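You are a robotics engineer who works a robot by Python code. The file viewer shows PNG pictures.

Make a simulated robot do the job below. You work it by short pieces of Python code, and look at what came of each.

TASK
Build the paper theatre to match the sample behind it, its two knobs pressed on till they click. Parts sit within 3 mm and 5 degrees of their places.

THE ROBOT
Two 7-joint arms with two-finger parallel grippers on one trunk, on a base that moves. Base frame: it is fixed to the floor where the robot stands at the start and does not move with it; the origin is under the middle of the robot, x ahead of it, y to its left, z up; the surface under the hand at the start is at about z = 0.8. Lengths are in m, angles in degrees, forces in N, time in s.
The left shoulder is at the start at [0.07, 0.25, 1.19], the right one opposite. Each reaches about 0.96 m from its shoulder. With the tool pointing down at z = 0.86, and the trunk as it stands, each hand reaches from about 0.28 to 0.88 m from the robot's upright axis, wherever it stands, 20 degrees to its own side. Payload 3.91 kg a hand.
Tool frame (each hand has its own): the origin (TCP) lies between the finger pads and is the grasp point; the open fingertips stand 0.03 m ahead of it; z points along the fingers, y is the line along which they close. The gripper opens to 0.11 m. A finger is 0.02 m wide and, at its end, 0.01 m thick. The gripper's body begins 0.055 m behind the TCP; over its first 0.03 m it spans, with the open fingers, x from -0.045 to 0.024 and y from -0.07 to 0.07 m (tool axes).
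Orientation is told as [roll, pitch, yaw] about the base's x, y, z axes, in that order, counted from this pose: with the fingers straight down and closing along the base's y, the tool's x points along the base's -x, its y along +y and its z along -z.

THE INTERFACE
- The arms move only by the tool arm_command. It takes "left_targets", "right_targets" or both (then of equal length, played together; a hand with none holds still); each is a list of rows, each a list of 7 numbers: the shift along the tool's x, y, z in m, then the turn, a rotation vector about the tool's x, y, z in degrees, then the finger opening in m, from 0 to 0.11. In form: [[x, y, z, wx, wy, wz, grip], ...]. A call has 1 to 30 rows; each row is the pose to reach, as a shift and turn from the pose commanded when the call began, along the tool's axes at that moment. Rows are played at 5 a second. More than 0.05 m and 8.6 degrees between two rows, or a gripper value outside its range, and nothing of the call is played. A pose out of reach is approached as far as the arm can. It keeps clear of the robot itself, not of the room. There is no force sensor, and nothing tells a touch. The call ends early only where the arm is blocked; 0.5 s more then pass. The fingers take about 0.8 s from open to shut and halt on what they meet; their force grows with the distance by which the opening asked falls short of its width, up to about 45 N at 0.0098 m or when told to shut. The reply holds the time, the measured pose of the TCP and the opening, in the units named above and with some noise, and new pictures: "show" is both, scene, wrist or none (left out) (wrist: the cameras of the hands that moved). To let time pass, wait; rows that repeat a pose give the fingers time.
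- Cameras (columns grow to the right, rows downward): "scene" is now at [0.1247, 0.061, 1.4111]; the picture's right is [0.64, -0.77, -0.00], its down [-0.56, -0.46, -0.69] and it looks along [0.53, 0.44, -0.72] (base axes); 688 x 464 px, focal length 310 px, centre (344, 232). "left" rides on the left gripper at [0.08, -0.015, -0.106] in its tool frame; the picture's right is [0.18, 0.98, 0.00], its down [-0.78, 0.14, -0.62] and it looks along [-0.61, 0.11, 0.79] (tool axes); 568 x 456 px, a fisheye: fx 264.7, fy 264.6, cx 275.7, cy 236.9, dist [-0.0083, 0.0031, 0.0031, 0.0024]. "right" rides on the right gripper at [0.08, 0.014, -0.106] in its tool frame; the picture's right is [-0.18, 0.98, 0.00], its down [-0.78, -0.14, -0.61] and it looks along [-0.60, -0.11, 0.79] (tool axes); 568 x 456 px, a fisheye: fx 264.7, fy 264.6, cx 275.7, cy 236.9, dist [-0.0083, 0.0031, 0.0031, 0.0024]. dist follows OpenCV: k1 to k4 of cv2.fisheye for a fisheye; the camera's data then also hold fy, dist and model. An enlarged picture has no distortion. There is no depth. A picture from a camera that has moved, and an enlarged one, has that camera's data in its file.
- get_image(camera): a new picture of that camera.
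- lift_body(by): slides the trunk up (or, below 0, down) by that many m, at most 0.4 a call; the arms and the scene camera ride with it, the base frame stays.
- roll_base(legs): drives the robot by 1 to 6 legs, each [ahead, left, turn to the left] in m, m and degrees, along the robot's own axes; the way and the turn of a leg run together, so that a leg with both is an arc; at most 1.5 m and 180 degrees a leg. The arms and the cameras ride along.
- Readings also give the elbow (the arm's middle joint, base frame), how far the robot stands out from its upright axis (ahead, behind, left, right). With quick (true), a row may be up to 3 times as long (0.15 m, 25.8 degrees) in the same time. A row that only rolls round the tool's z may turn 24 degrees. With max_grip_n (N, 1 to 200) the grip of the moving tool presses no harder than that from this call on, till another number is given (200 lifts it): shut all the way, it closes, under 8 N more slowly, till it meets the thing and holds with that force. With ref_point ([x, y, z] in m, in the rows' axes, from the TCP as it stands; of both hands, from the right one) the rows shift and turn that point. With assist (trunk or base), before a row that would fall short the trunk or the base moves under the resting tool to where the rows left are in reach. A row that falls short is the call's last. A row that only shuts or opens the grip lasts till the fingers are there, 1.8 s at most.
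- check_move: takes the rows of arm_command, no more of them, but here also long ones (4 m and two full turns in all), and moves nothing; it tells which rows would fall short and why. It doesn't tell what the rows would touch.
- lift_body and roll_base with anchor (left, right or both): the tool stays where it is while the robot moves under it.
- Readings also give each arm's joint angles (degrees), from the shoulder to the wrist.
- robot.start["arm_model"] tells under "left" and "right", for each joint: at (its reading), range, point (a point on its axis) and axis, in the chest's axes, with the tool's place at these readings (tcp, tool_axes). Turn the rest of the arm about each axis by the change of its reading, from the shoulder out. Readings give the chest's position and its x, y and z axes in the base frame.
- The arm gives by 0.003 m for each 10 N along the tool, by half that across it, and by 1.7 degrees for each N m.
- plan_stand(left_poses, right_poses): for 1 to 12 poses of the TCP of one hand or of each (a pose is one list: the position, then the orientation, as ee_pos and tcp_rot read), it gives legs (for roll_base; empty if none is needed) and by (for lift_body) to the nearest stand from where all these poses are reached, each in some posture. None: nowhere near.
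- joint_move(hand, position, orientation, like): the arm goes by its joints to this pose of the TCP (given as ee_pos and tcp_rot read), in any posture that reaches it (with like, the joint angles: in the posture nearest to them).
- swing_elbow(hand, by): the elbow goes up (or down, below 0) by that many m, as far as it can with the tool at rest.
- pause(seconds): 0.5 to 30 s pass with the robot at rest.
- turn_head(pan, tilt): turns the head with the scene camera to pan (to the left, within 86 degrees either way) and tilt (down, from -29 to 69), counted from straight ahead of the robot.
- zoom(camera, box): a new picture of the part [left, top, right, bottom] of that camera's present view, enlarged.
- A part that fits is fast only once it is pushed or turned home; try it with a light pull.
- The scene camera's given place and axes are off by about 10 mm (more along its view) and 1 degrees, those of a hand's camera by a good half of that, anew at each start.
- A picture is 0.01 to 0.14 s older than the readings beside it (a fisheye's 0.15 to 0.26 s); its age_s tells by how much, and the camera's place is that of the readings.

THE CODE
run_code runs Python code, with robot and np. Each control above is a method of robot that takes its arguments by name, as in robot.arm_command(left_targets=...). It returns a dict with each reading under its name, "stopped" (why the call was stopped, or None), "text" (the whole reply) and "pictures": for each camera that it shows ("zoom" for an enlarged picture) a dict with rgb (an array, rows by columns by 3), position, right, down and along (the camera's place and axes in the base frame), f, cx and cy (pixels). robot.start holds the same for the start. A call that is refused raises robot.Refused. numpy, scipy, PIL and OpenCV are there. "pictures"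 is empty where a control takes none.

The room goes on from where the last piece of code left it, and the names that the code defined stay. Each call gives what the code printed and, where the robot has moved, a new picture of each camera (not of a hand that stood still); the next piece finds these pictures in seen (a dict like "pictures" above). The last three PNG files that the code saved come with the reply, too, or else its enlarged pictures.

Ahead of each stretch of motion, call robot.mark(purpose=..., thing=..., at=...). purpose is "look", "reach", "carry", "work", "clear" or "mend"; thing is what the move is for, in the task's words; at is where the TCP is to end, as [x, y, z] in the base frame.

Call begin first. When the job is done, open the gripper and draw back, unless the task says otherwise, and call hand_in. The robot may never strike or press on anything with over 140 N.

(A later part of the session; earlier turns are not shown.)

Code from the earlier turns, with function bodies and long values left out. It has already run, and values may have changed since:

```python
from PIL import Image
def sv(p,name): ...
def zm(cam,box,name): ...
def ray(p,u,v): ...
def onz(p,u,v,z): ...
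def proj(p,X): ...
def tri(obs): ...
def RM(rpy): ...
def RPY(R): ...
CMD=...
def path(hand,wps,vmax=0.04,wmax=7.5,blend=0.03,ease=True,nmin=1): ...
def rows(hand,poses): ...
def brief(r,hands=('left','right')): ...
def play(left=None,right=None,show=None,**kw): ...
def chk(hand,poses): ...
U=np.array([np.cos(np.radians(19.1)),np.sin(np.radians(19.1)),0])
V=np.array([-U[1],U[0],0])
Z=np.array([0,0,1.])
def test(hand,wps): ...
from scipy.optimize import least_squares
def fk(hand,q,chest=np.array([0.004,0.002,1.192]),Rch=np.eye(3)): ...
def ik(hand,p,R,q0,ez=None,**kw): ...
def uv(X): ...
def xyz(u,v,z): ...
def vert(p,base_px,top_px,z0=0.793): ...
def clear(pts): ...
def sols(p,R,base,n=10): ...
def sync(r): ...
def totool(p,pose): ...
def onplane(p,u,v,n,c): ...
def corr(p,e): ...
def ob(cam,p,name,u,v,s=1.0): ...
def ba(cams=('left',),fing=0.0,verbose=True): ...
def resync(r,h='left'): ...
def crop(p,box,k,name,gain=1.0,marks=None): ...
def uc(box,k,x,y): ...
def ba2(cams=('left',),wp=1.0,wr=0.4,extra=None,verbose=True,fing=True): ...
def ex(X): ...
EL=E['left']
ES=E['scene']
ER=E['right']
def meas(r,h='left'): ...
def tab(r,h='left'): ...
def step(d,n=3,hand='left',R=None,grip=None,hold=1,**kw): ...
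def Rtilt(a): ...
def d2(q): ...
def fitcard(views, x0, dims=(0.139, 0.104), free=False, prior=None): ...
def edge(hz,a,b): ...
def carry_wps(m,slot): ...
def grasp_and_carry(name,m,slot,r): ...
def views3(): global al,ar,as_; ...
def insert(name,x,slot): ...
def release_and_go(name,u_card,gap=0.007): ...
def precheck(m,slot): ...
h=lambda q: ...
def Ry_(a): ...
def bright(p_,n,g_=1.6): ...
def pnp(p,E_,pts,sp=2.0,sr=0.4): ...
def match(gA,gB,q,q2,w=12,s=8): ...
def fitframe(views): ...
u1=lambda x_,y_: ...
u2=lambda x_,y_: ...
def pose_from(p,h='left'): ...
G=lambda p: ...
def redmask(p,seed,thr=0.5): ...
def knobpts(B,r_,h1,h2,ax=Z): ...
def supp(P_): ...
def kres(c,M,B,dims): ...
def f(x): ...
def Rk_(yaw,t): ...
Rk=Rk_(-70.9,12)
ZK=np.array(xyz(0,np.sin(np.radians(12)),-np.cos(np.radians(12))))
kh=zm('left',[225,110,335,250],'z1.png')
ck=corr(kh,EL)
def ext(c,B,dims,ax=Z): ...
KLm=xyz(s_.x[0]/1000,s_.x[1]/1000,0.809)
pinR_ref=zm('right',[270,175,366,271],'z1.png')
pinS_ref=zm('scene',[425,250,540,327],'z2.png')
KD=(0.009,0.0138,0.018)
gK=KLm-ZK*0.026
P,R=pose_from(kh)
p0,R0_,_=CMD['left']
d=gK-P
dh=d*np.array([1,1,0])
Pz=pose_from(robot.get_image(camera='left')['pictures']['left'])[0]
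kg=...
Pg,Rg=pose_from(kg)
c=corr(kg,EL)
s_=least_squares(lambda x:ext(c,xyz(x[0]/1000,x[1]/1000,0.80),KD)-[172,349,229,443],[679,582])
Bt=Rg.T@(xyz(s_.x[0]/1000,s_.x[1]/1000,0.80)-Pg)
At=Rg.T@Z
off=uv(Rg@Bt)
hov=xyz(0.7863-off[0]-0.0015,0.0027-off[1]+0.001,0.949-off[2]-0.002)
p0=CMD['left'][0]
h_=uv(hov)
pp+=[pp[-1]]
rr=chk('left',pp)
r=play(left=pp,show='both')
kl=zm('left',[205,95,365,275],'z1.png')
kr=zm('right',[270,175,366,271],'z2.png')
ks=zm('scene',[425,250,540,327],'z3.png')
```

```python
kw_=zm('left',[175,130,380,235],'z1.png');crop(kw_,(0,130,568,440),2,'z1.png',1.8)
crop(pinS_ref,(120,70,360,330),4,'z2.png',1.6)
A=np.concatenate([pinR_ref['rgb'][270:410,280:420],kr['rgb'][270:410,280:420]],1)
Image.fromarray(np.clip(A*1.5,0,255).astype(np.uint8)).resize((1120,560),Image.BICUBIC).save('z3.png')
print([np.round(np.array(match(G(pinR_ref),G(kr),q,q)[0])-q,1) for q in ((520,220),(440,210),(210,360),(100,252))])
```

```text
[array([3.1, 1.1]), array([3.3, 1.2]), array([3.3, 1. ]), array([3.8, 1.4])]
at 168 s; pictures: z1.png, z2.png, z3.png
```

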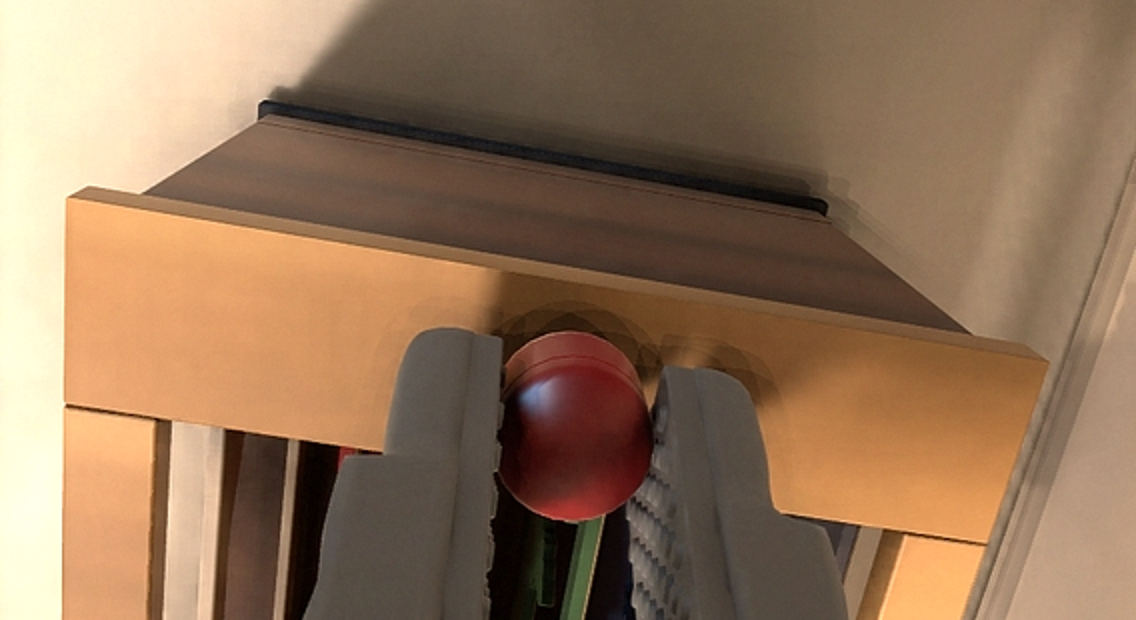

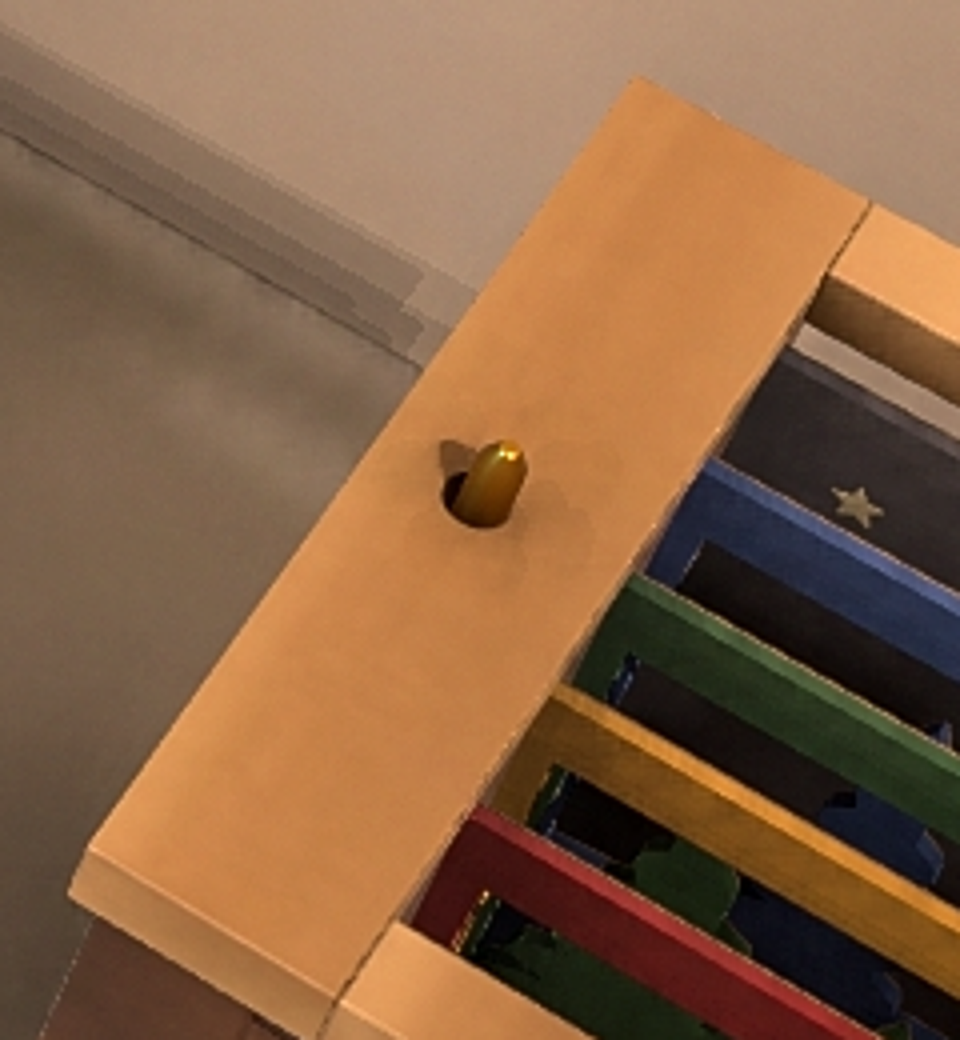

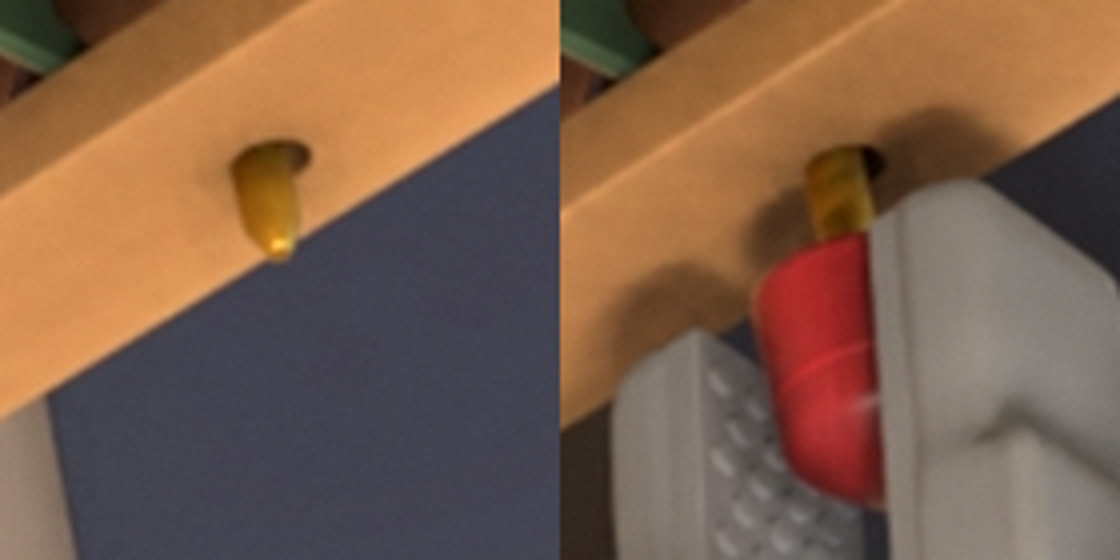

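```python
ZF=0.9348
# pin relative to the frame's left bar, from the bare-pin pictures
cS=corr(pinS_ref,ES);uS=lambda x_,y_:uc((120,70),4,x_,y_)
fS={n:uv(onz(cS,*uS(*q),ZF)) for n,q in dict(BL=(638,75),FL=(88,846),jB=(871,203),jF=(344,1003),hole=(478,499),pin=(487,497)).items()};print(fS)
midS=(fS['BL']+fS['FL'])/2;print('hole,pin from the outer edge middle',(fS['hole']-midS)*1000,(fS['pin']-midS)*1000)
c=corr(kw_,EL);uK=lambda x_,y_:uc((0,130),2,x_,y_)
for z in (ZF,ZF+0.001):
    fK={n:uv(onz(c,*uK(*q),z)) for n,q in dict(FL=(67,199),BL=(1048,361),jF=(65,405),jB=(985,544)).items()}
    midK=(fK['BL']+fK['FL'])/2;print(fK,'mid',midK,'w',np.linalg.norm(fK['BL']-fK['FL']))
print('wall base',[uv(onplane(c,*uK(*q),V,0.0115)) for q in ((263,118),(829,221),(145,192),(972,333))])
Pk,Rk_m=pose_from(kw_);Bk=Pk+Rk_m@Bt;print('knob by tool',uv(Bk))
e0=[*uK(499,0)[:1],*uK(651,0)[:1],uK(0,331)[1],uK(0,521)[1]]
s_=least_squares(lambda x:ext(c,xyz(x[0]/1000,x[1]/1000,Bk[2]),KD,Rk_m@At)-e0,[787,2]);print('knob by outline',s_.x.round(2),s_.fun.round(1))
# right camera: sideways offset of the knob's left outline from the pin's axis
cr_=corr(kr,ER);tip=np.array(uc((280,270),4,280,250))+[3.3,1.1]
o,d=ray(cr_,*tip);t=(0.9447-o[2])/d[2];pinT=o+d*t;print('pin tip',uv(pinT))
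n_=np.cross(d,Z);n_/=np.linalg.norm(n_);print('n',uv(n_))
for q in ((756-560,305),(775-560,405)):
    o2,d2_=ray(cr_,*uc((280,270),4,*q));t2=((pinT-o2)[:2]@d2_[:2])/(d2_[:2]@d2_[:2]);X_=o2+d2_*t2;print('outline offset',round((X_-pinT)@n_*1000,2),'z',X_[2].round(4))
```

```text
{'BL': array([0.8477, 0.0141, 0.9348]), 'FL': array([0.724 , 0.015 , 0.9348]), 'jB': array([ 0.8474, -0.0116,  0.9348]), 'jF': array([ 0.7238, -0.0117,  0.9348]), 'hole': array([0.7862, 0.0036, 0.9348]), 'pin': array([0.787 , 0.003 , 0.9348])}
hole,pin from the outer edge middle [  0.388  -10.9048   0.    ] [  1.1987 -11.4926   0.    ]
{'FL': array([0.7243, 0.0127, 0.9348]), 'BL': array([0.8498, 0.0131, 0.9348]), 'jF': array([ 0.7243, -0.0134,  0.9348]), 'jB': array([ 0.8498, -0.0133,  0.9348])} mid [0.787  0.0129 0.9348] w 0.12547883008098715
{'FL': array([0.7246, 0.0129, 0.9358]), 'BL': array([0.8493, 0.0133, 0.9358]), 'jF': array([ 0.7246, -0.0131,  0.9358]), 'jB': array([ 0.8493, -0.0129,  0.9358])} mid [0.7869 0.0131 0.9358] w 0.1247215076698131
wall base [array([0.7293, 0.0115, 0.8224]), array([0.8454, 0.0115, 0.8259]), array([0.7291, 0.0115, 0.9163]), array([0.846 , 0.0115, 0.9165])]
knob by tool [0.7874 0.0019 0.9509]
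knob by outline [787.32   1.86] [-3.1  3.2 -0.1  0.3]
pin tip [ 0.7858 -0.0004  0.9447]
n [ 0.8338 -0.552   0.    ]
outline offset 8.6 z 0.9477
outline offset 8.74 z 0.9575
at 168 s; pictures: none, as the robot has not moved
```

```python
p0,R0_,_=CMD['left'];cor=U*0.0003-V*0.0001
r=play(left=[(p0+cor-Z*dz,R0_,0.0) for dz in (0.002,0.005,0.008,0.011,0.013,0.013)],show='both');tab(r)
def lookL():
    global kw_,kr
    kw_=zm('left',[175,130,380,235],'z1.png');crop(kw_,(0,130,568,440),2,'z1.png',1.8);P_,R_=pose_from(kw_);print('tcp',uv(P_),RPY(R_),'knob bottom',uv(P_+R_@Bt),'err',(uv(P_-CMD['left'][0])*1000).round(1))
    kr=zm('right',[270,175,366,271],'z2.png');crop(kr,(270,250,430,410),5,'z2.png',1.5)
lookL()
```

```text
t 169.1 stopped None
left [0.746  0.2527 0.971 ] [0.1, 11.9, -71.1] gap 0.0167 | err mm [2.1 0.  4.1] deg [ 0.03 -0.42 -0.29] 
   j [67.2, 18.5, -81.2, 75.4, 61.8, -95.4, -34.4] elbow [0.4456, 0.4195, 1.194]
base [0.164, -0.0595, 19.1] chest [0.1685, -0.0586, 1.3404]
uvz [ 0.7876 -0.0053  0.971 ] lean u,v deg [ 0.14 11.81] yaw -71.1 elbow [0.5583 0.2506 1.194 ]
tcp [ 0.788  -0.0073  0.9714] [  0.1264  11.8375 -70.9864] knob bottom [0.7876 0.0009 0.9385] err [ 2.4 -2.7  4.5]
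at 169 s; pictures: scene, left, z1.png, z2.png
```

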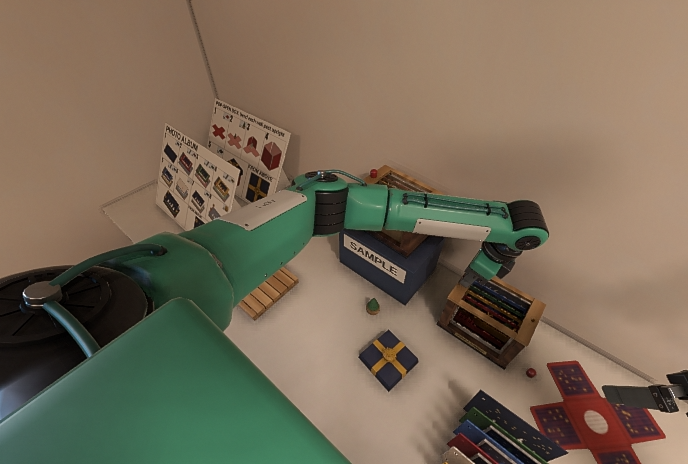

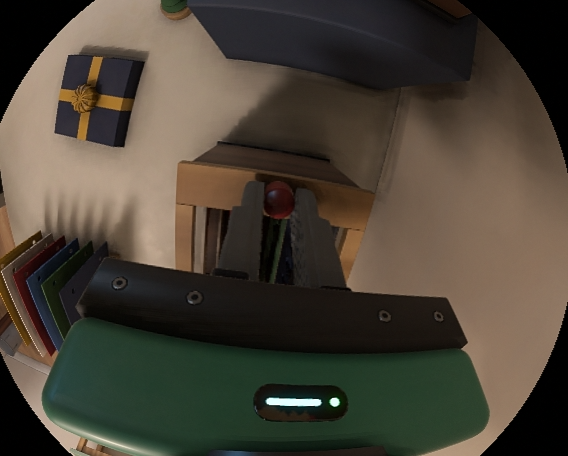

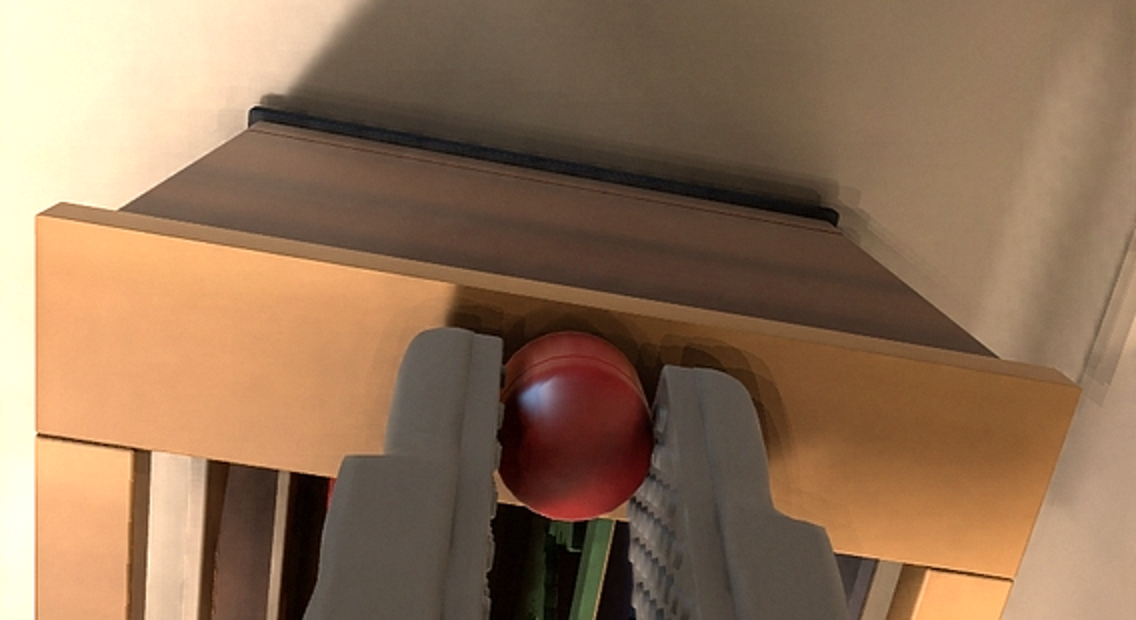

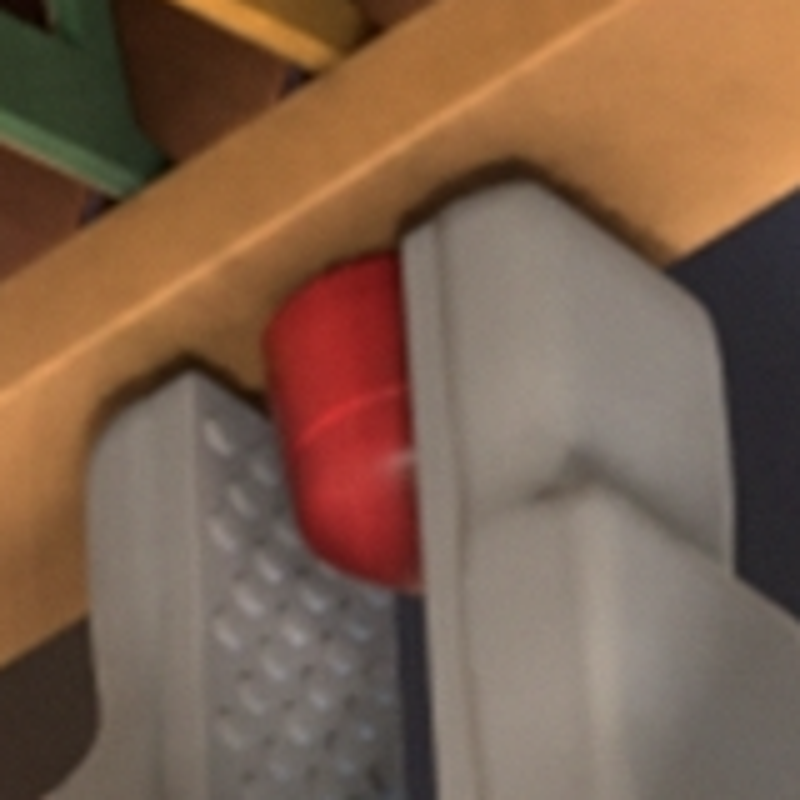

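```python
robot.mark(purpose='work',thing='left knob',at=list(pose_from(kw_)[0]-Z*0.003))
pfree=CMD['left'][0].copy();R0_=CMD['left'][1]
r=play(left=[(pfree-Z*dz,R0_,0.0) for dz in (0.003,0.006,0.009,0.012,0.012,0.012)],show='both');tab(r)
lookL()
```

```text
t 170.4 stopped None
left [0.7456 0.2539 0.9677] [0.1, 12.2, -70.8] gap 0.0167 | err mm [ 1.7  1.2 12.8] deg [ 0.32 -0.32  0.01] 
   j [67.0, 18.0, -81.3, 74.4, 61.4, -95.3, -34.6] elbow [0.4509, 0.4177, 1.1915]
base [0.164, -0.0595, 19.1] chest [0.1648, -0.0598, 1.3392]
uvz [ 0.7876 -0.0041  0.9677] lean u,v deg [ 0.08 12.11] yaw -70.8 elbow [0.5628 0.2472 1.1915]
tcp [ 0.7886 -0.0061  0.9686] [  0.1982  12.1592 -70.9056] knob bottom [0.7882 0.0023 0.9358] err [ 3.  -1.5 13.7]
at 170 s; pictures: scene, left, z1.png, z2.png
```

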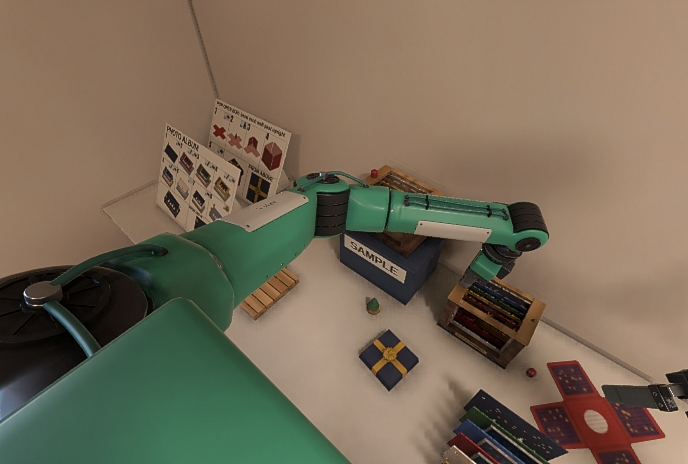

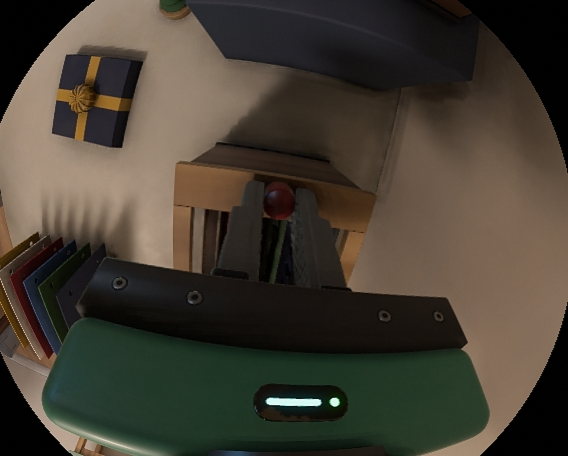

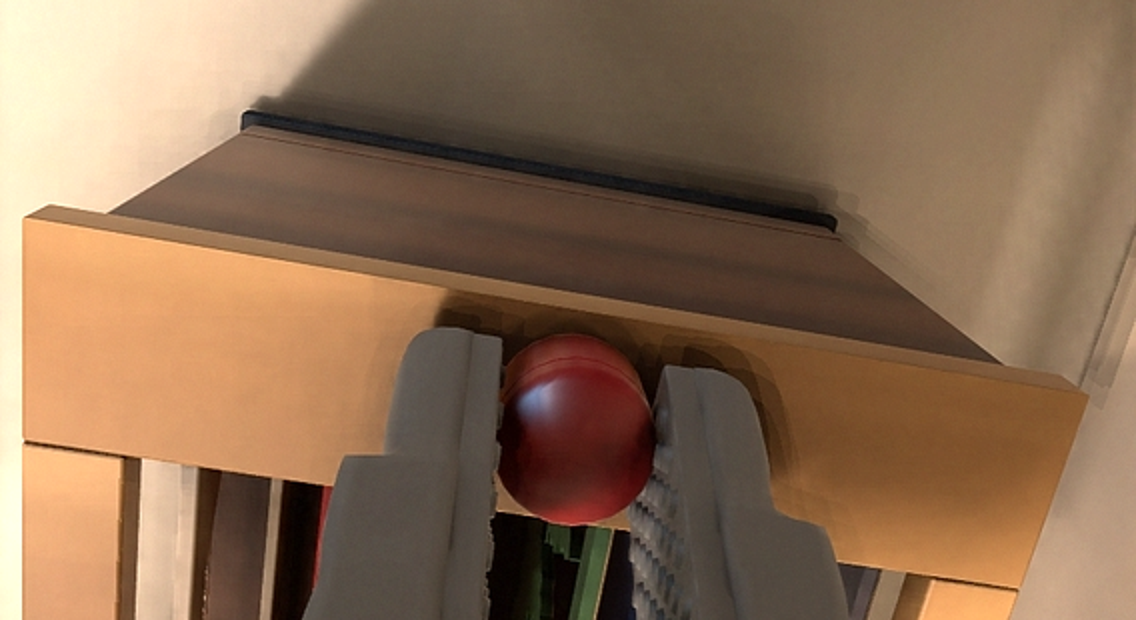

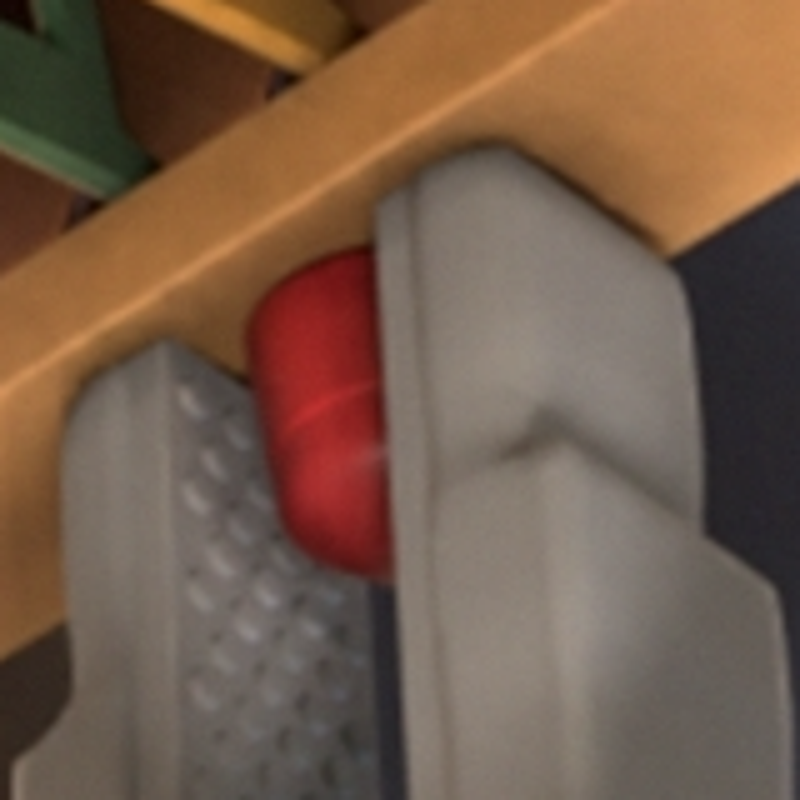

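```python
kwP,krP=kw_,kr
r=play(left=[(pfree-Z*dz,R0_,0.0) for dz in (0.007,0.002,-0.001,-0.0025,-0.0025,-0.0025)],show='both');tab(r)
lookL()
def fw(p): 
    a_=match(G(kwP),G(p),(13,239),(13,239),w=10,s=12)[0];b_=match(G(kwP),G(p),(541,325),(541,325),w=10,s=12)[0];return np.round(a_,1),np.round(b_,1),round(float(np.hypot(a_[0]-b_[0],a_[1]-b_[1])),1)
print('frame corners pressed',fw(kwP),'pulled',fw(kw_))
print('knob',np.round(np.array(match(G(kwP),G(kw_),(288,385),(288,385),w=14)[0])-(288,385),2))
print('right cam: frame, knob, pedestal',[np.round(np.array(match(G(krP),G(kr),q,q)[0])-q,1) for q in ((520,220),(440,210),(335,335),(328,528))])
```

```text
t 171.9 stopped None
left [0.7464 0.2521 0.9724] [0.1, 11.9, -71.0] gap 0.0167 | err mm [ 2.5 -0.6  3. ] deg [ 0.03 -0.42 -0.19] 
   j [67.2, 18.5, -80.9, 75.6, 61.8, -95.7, -34.4] elbow [0.4491, 0.421, 1.1929]
base [0.164, -0.0595, 19.1] chest [0.1693, -0.0583, 1.3401]
uvz [ 0.7878 -0.006   0.9724] lean u,v deg [ 0.12 11.81] yaw -71.0 elbow [0.5621 0.2509 1.1929]
tcp [ 0.7875 -0.0058  0.9726] [  0.0804  11.8841 -71.0069] knob bottom [0.787  0.0025 0.9398] err [ 1.9 -1.2  3.2]
frame corners pressed (array([ 13., 239.]), array([541., 325.]), 534.9) pulled (array([ 22.4, 234.2]), array([539.4, 319.7]), 524.0)
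knob [ 0.31 -0.1 ]
right cam: frame, knob, pedestal [array([ 1.9, -1.8]), array([ 1.7, -1.7]), array([5, 8]), array([ 7, -8])]
at 172 s; pictures: scene, left, z1.png, z2.png
```

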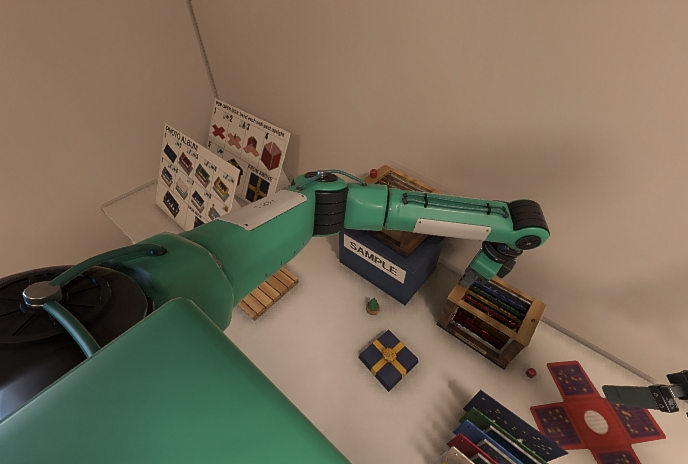

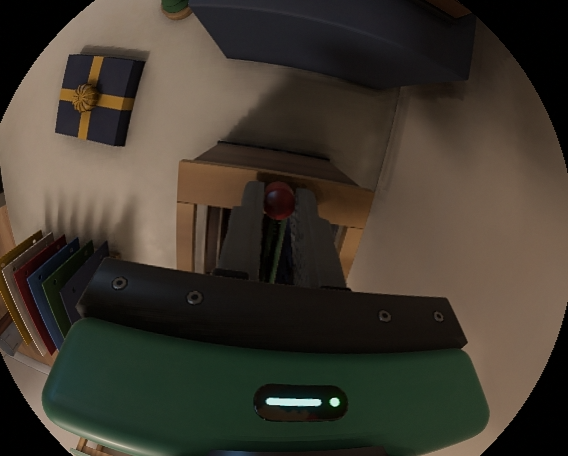

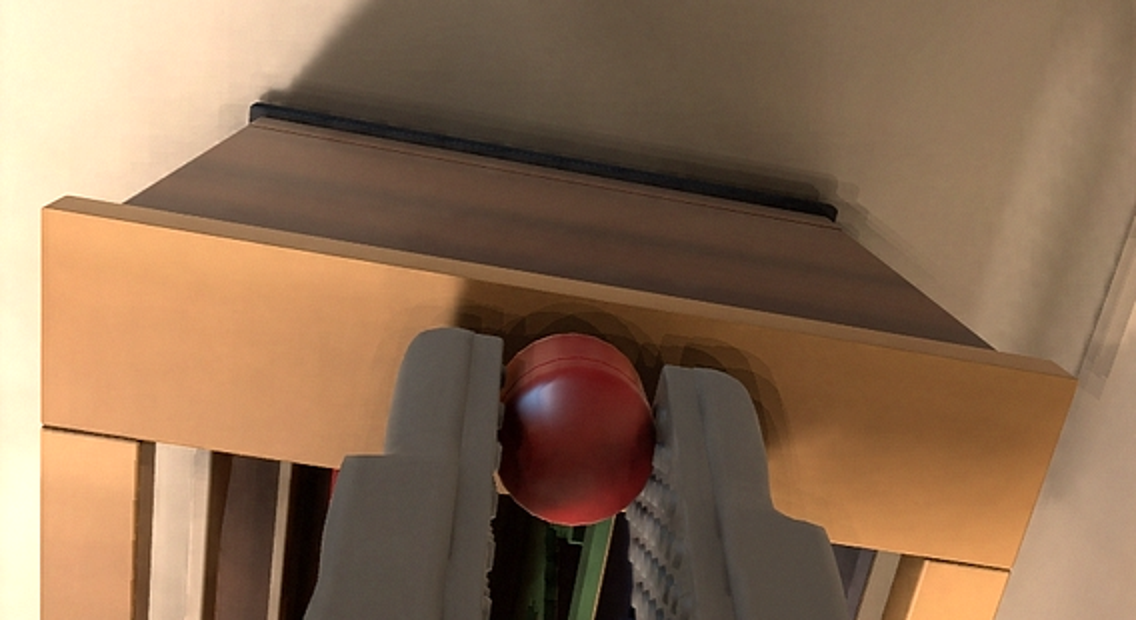

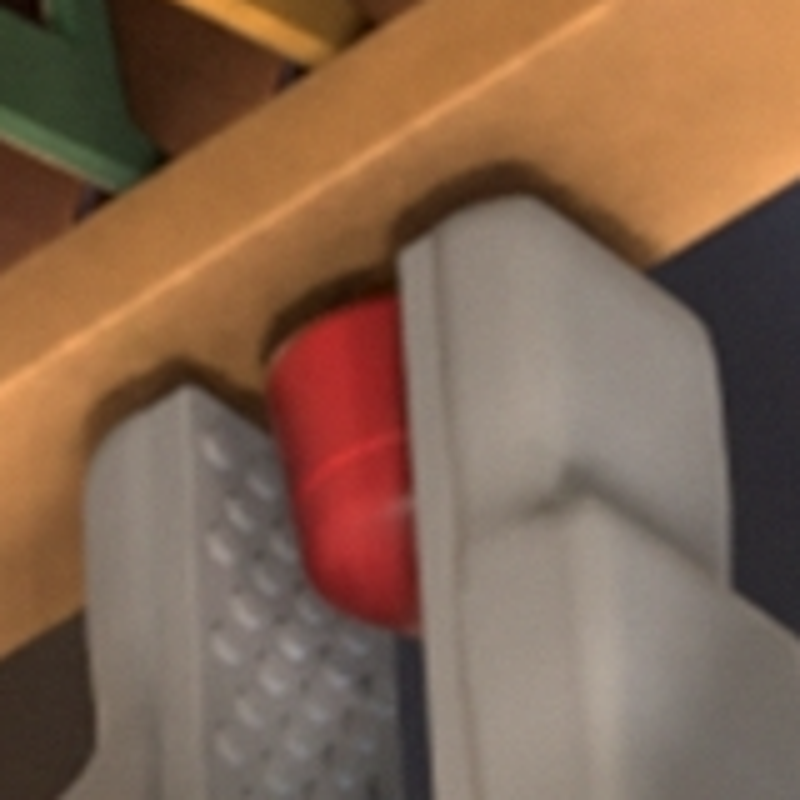

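```python
cRef=corr(pinR_ref,ER)
pinB=onz(cRef,345.9,309.5,0.9365);print(uv(pinB))
ims=[]
for p_ in (krP,kr):
    sh=np.mean([np.array(match(G(pinR_ref),G(p_),q,q)[0])-q for q in ((520,220),(440,210),(210,360))],0);print(sh)
    ring=lambda z_:proj(cRef,knobpts(pinB+Z*z_,0.009,0.0138,0.018)[:48:3])+sh
    crop(p_,(305,280,385,380),7,'t.png',1.5,ring(0));ims.append(np.array(Image.open('t.png')))
Image.fromarray(np.concatenate(ims,1)).save('z1.png')
```

```text
[0.7871 0.002  0.9365]
[-0.1515  1.5726]
[ 1.6305 -0.0009]
at 172 s; pictures: t.png, z1.png
```

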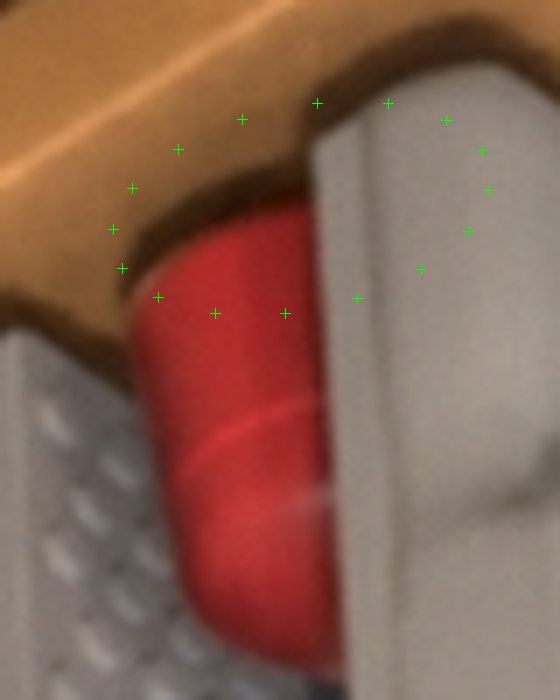

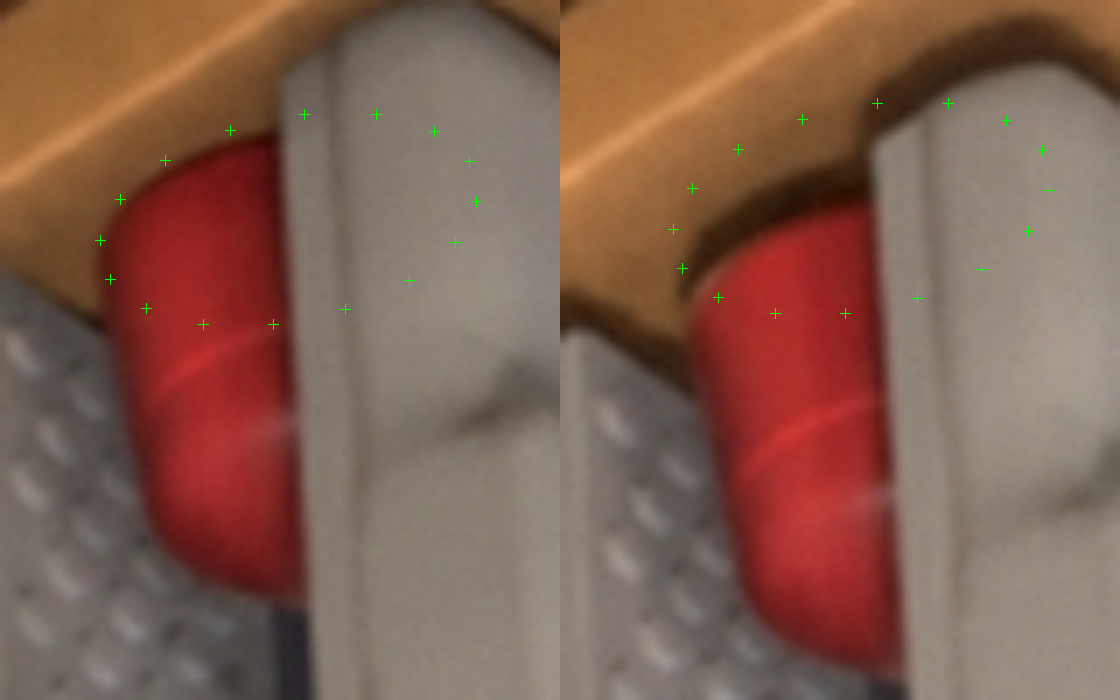

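```python
robot.mark(purpose='mend',thing='left knob',at=list(xyz(0.7876,0.002,0.992)))
p0=CMD['left'][0].copy()
r=play(left=[(p0+Z*dz,R0_,0.0) for dz in (0.004,0.007,0.004,0.0,-0.003,-0.005,-0.005)]);tab(r)
P_,_=pose_from(robot.get_image(camera='left')['pictures']['left']);e_=P_-CMD['left'][0];print('tcp',uv(P_),'err',uv(e_))
if P_[2]<0.9705:
    p0=CMD['left'][0].copy();Rl=Rk_(-70.9,0);top=xyz(0.7876,0.0018,0.992)-np.array([e_[0],e_[1],0.003])
    pp=[(p0,R0_,0.028),(p0+Z*0.007,R0_,0.028),(p0+Z*0.018+V*0.002,Rk_(-70.9,8),0.028),(top+Z*0.002-V*0.002,Rk_(-70.9,3),0.028),(top+Z*0.002,Rl,0.016),(top,Rl,0.0),(top,Rl,0.0)]
    r=play(left=pp,show='both');tab(r)
    kw_=zm('left',[175,130,380,235],'z1.png');crop(kw_,(0,130,568,440),2,'z1.png',1.8);P_,R_=pose_from(kw_);print('tcp',uv(P_),RPY(R_),'tip',uv(P_+R_[:,2]*0.03))
    def knobR_view(name='z2.png'):
        p_=zm('right',[270,175,366,271],name)
        sh=np.mean([np.array(match(G(pinR_ref),G(p_),q,q)[0])-q for q in ((520,220),(440,210),(210,360))],0);print('shift',sh)
        crop(p_,(295,275,405,395),7,name,1.5,proj(cRef,knobpts(pinB,0.009,0.0138,0.018)[:48:3])+sh);return p_,sh
    k_rest=knobR_view()
```

```text
t 173.5 stopped None
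left [0.7462 0.2528 0.9676] [0.0, 11.9, -71.0] gap 0.0167 | err mm [2.3 0.1 3.2] deg [ 0.   -0.33 -0.17] 
   j [66.8, 18.4, -80.9, 75.0, 61.5, -95.4, -34.7] elbow [0.4465, 0.42, 1.1912]
base [0.164, -0.0595, 19.1] chest [0.168, -0.0581, 1.3393]
uvz [ 0.7878 -0.0053  0.9676] lean u,v deg [ 0.02 11.81] yaw -71.0 elbow [0.5594 0.2508 1.1912]
tcp [ 0.7879 -0.0066  0.9696] err [ 0.0023 -0.002   0.0052]
t 175.3 stopped None
left [0.7415 0.2609 0.9916] [0.1, 0.4, -71.0] gap 0.0001 | err mm [0.7 0.3 2.6] deg [ 0.51 -0.26 -0.1 ] 
   j [65.6, 24.2, -75.4, 80.5, 67.1, -90.1, -37.0] elbow [0.4198, 0.4507, 1.1922]
base [0.164, -0.0595, 19.1] chest [0.1694, -0.0581, 1.3405]
uvz [0.7861 0.0039 0.9916] lean u,v deg [0.1 0.4] yaw -71.0 elbow [0.5442 0.2885 1.1922]
tcp [0.7863 0.0034 0.9922] [  0.1719   0.1413 -71.0241] tip [0.7864 0.0035 0.9622]
shift [2.8252 0.8582]
at 175 s; pictures: scene, left, z1.png, z2.png
```

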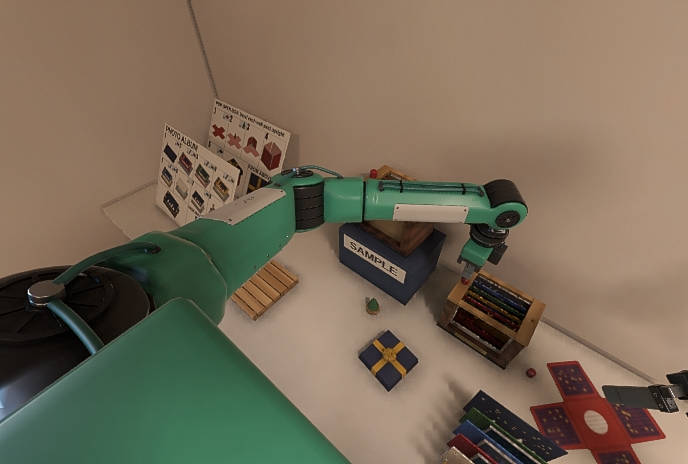

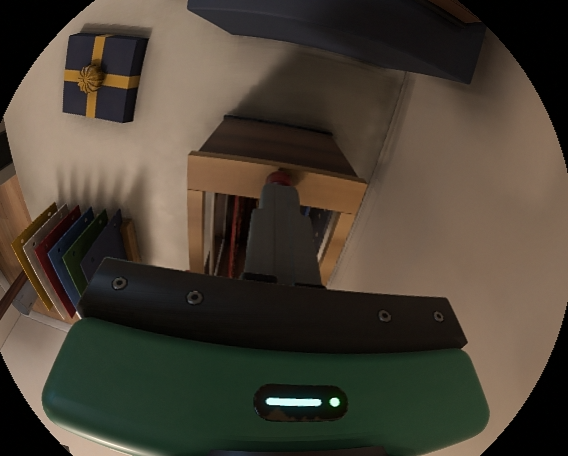

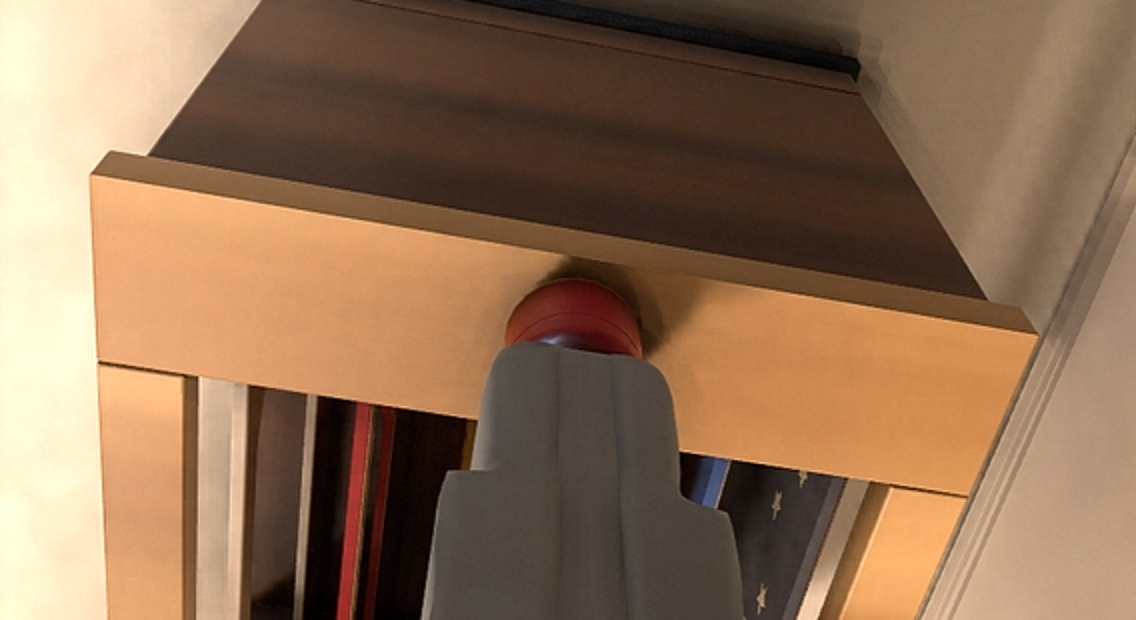

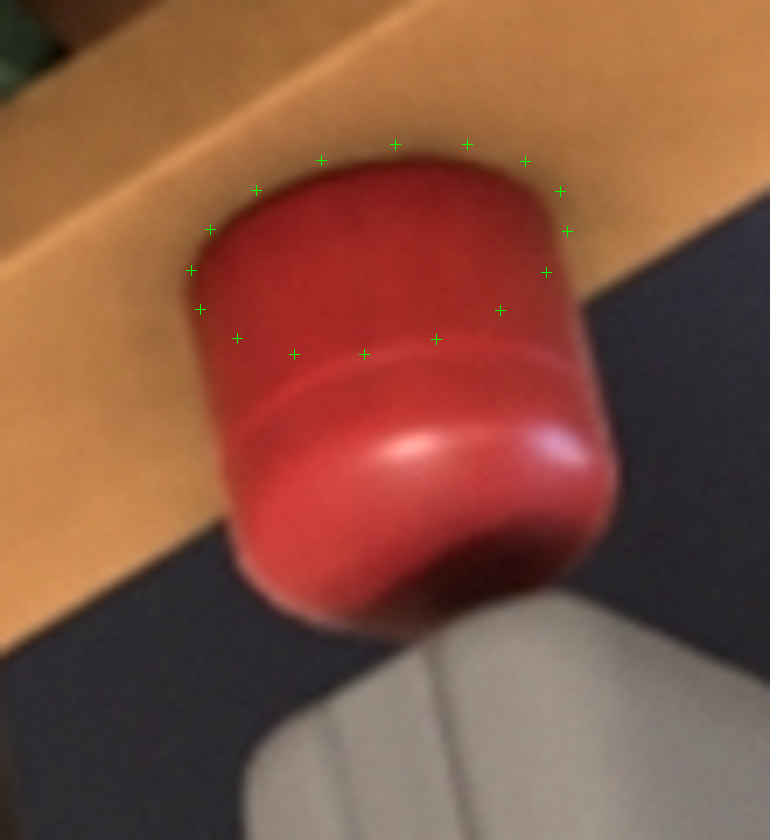

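```python
robot.mark(purpose='work',thing='left knob',at=list(xyz(0.7873,0.002,0.984)))
ptop=CMD['left'][0]+U*0.001-V*0.0014
r=play(left=[(ptop-Z*dz,Rl,0.0) for dz in (0.004,0.008,0.012,0.016,0.0195,0.021,0.021,0.021)],show='both');tab(r)
kw_=zm('left',[175,130,380,235],'z1.png');crop(kw_,(0,130,568,440),2,'z1.png',1.8);P_,R_=pose_from(kw_);print('tcp',uv(P_),RPY(R_),'tip',uv(P_+R_[:,2]*0.03),'err',uv(P_-CMD['left'][0]))
k_pr=knobR_view()
def dk(a_,b_): return [np.round(np.array(match(G(a_[0]),G(b_[0]),np.array(q)+a_[1],np.array(q)+b_[1],w=7,s=6)[0])-q-b_[1],2) for q in ((348,297),(322,310),(340,326))]
print(dk(k_rest,k_pr))
```

```text
t 177.0 stopped None
left [0.7438 0.2599 0.985 ] [0.4, 0.3, -71.0] gap 0.0001 | err mm [ 1.6  0.3 17. ] deg [ 0.51 -0.58 -0.1 ] 
   j [65.2, 23.4, -75.5, 78.7, 66.5, -89.3, -37.8] elbow [0.4242, 0.4474, 1.1878]
base [0.164, -0.0595, 19.1] chest [0.1646, -0.0588, 1.3406]
uvz [0.7879 0.0022 0.985 ] lean u,v deg [0.4 0.3] yaw -71.0 elbow [0.5472 0.284  1.1878]
tcp [0.7895 0.0019 0.9866] [  0.4178   0.1406 -70.9613] tip [0.7897 0.0019 0.9566] err [ 0.0032 -0.0006  0.0186]
shift [-1.914   1.9546]
[array([-1.24, -0.02]), array([-0.  , -0.17]), array([-0.97, -0.06])]
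at 177 s; pictures: scene, left, z1.png, z2.png
```

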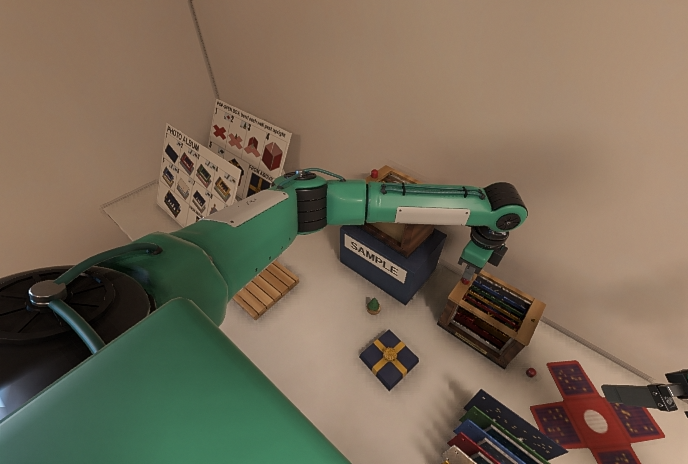

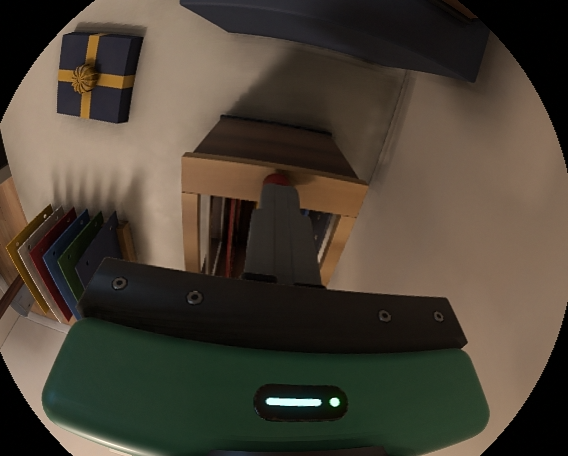

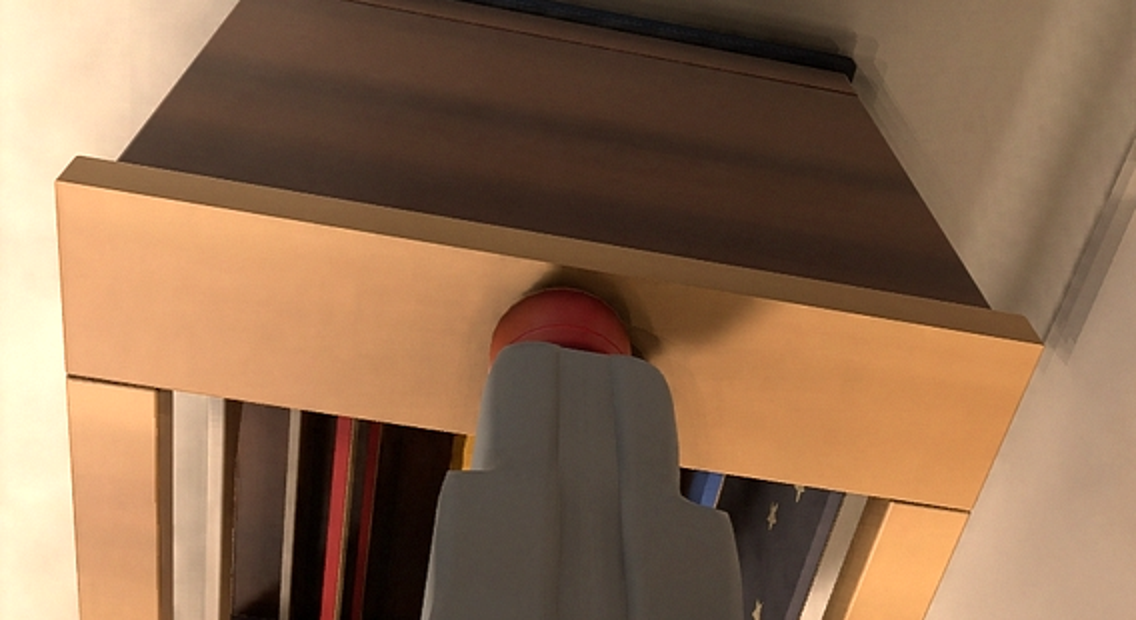

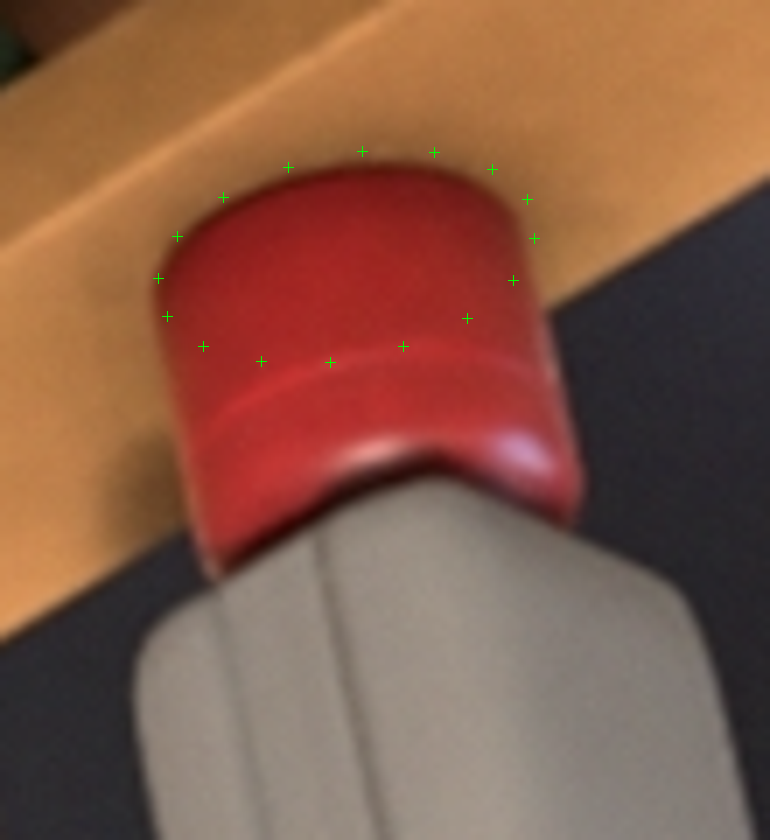

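```python
robot.mark(purpose='work',thing='left knob',at=list(xyz(0.7873,0.002,0.977)))
pp=[(ptop-Z*0.011,Rl,0.0),(ptop-Z*0.002,Rl,0.0),(ptop-Z*0.001,Rl,0.03),(ptop-Z*0.001,Rl,0.03),(ptop-Z*0.009,Rl,0.03),(ptop-Z*0.017,Rl,0.028),(ptop-Z*0.0205,Rl,0.026),(ptop-Z*0.0205,Rl,0.026)]
r=play(left=pp);tab(r)
pg=CMD['left'][0].copy()
r=play(left=[(pg,Rl,0.0)]*2,max_grip_n=2);tab(r)
k_g=knobR_view('z1.png')
r=play(left=[(pg+Z*dz,Rl,0.0) for dz in (0.002,0.004,0.006,0.006,0.006)],show='both');tab(r)
k_p=knobR_view('z2.png')
kw_=zm('left',[175,130,380,235],'z3.png');crop(kw_,(0,130,568,440),2,'z3.png',1.8)
```

```text
t 178.7 stopped None
left [0.7419 0.2604 0.9713] [-0.1, 0.1, -71.0] gap 0.0258 | err mm [-0.3  0.8  2.8] deg [ 0.16 -0.17 -0.1 ] 
   j [64.0, 23.5, -75.6, 78.8, 65.9, -88.5, -37.7] elbow [0.4195, 0.4479, 1.1813]
base [0.164, -0.0595, 19.1] chest [0.1696, -0.0582, 1.3403]
uvz [0.7863 0.0033 0.9713] lean u,v deg [-0.1  0.1] yaw -71.0 elbow [0.543  0.286  1.1813]
t 180.6 stopped None
left [0.7422 0.2603 0.9718] [0.2, 0.0, -70.9] gap 0.0176 | err mm [0.  0.7 3.3] deg [ 0.17 -0.49 -0.  ] 
   j [64.0, 23.6, -75.5, 78.9, 65.8, -88.4, -37.7] elbow [0.4195, 0.4479, 1.1813]
base [0.164, -0.0595, 19.1] chest [0.1697, -0.0579, 1.3403]
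uvz [0.7865 0.0031 0.9718] lean u,v deg [0.2 0. ] yaw -70.9 elbow [0.543  0.286  1.1813]
shift [2.3211 0.9205]
t 181.7 stopped None
left [0.7438 0.261  0.9758] [-0.1, -0.1, -71.1] gap 0.0178 | err mm [1.6 1.4 1.3] deg [-0.03 -0.24 -0.2 ] 
   j [64.3, 23.6, -75.3, 79.0, 66.3, -88.9, -37.8] elbow [0.4218, 0.4433, 1.1837]
base [0.164, -0.0595, 19.1] chest [0.1695, -0.0582, 1.3403]
uvz [0.7883 0.0032 0.9758] lean u,v deg [-0.1 -0.1] yaw -71.1 elbow [0.5436 0.2809 1.1837]
shift [2.1077 0.8475]
at 182 s; pictures: scene, left, z1.png, z2.png, z3.png
```

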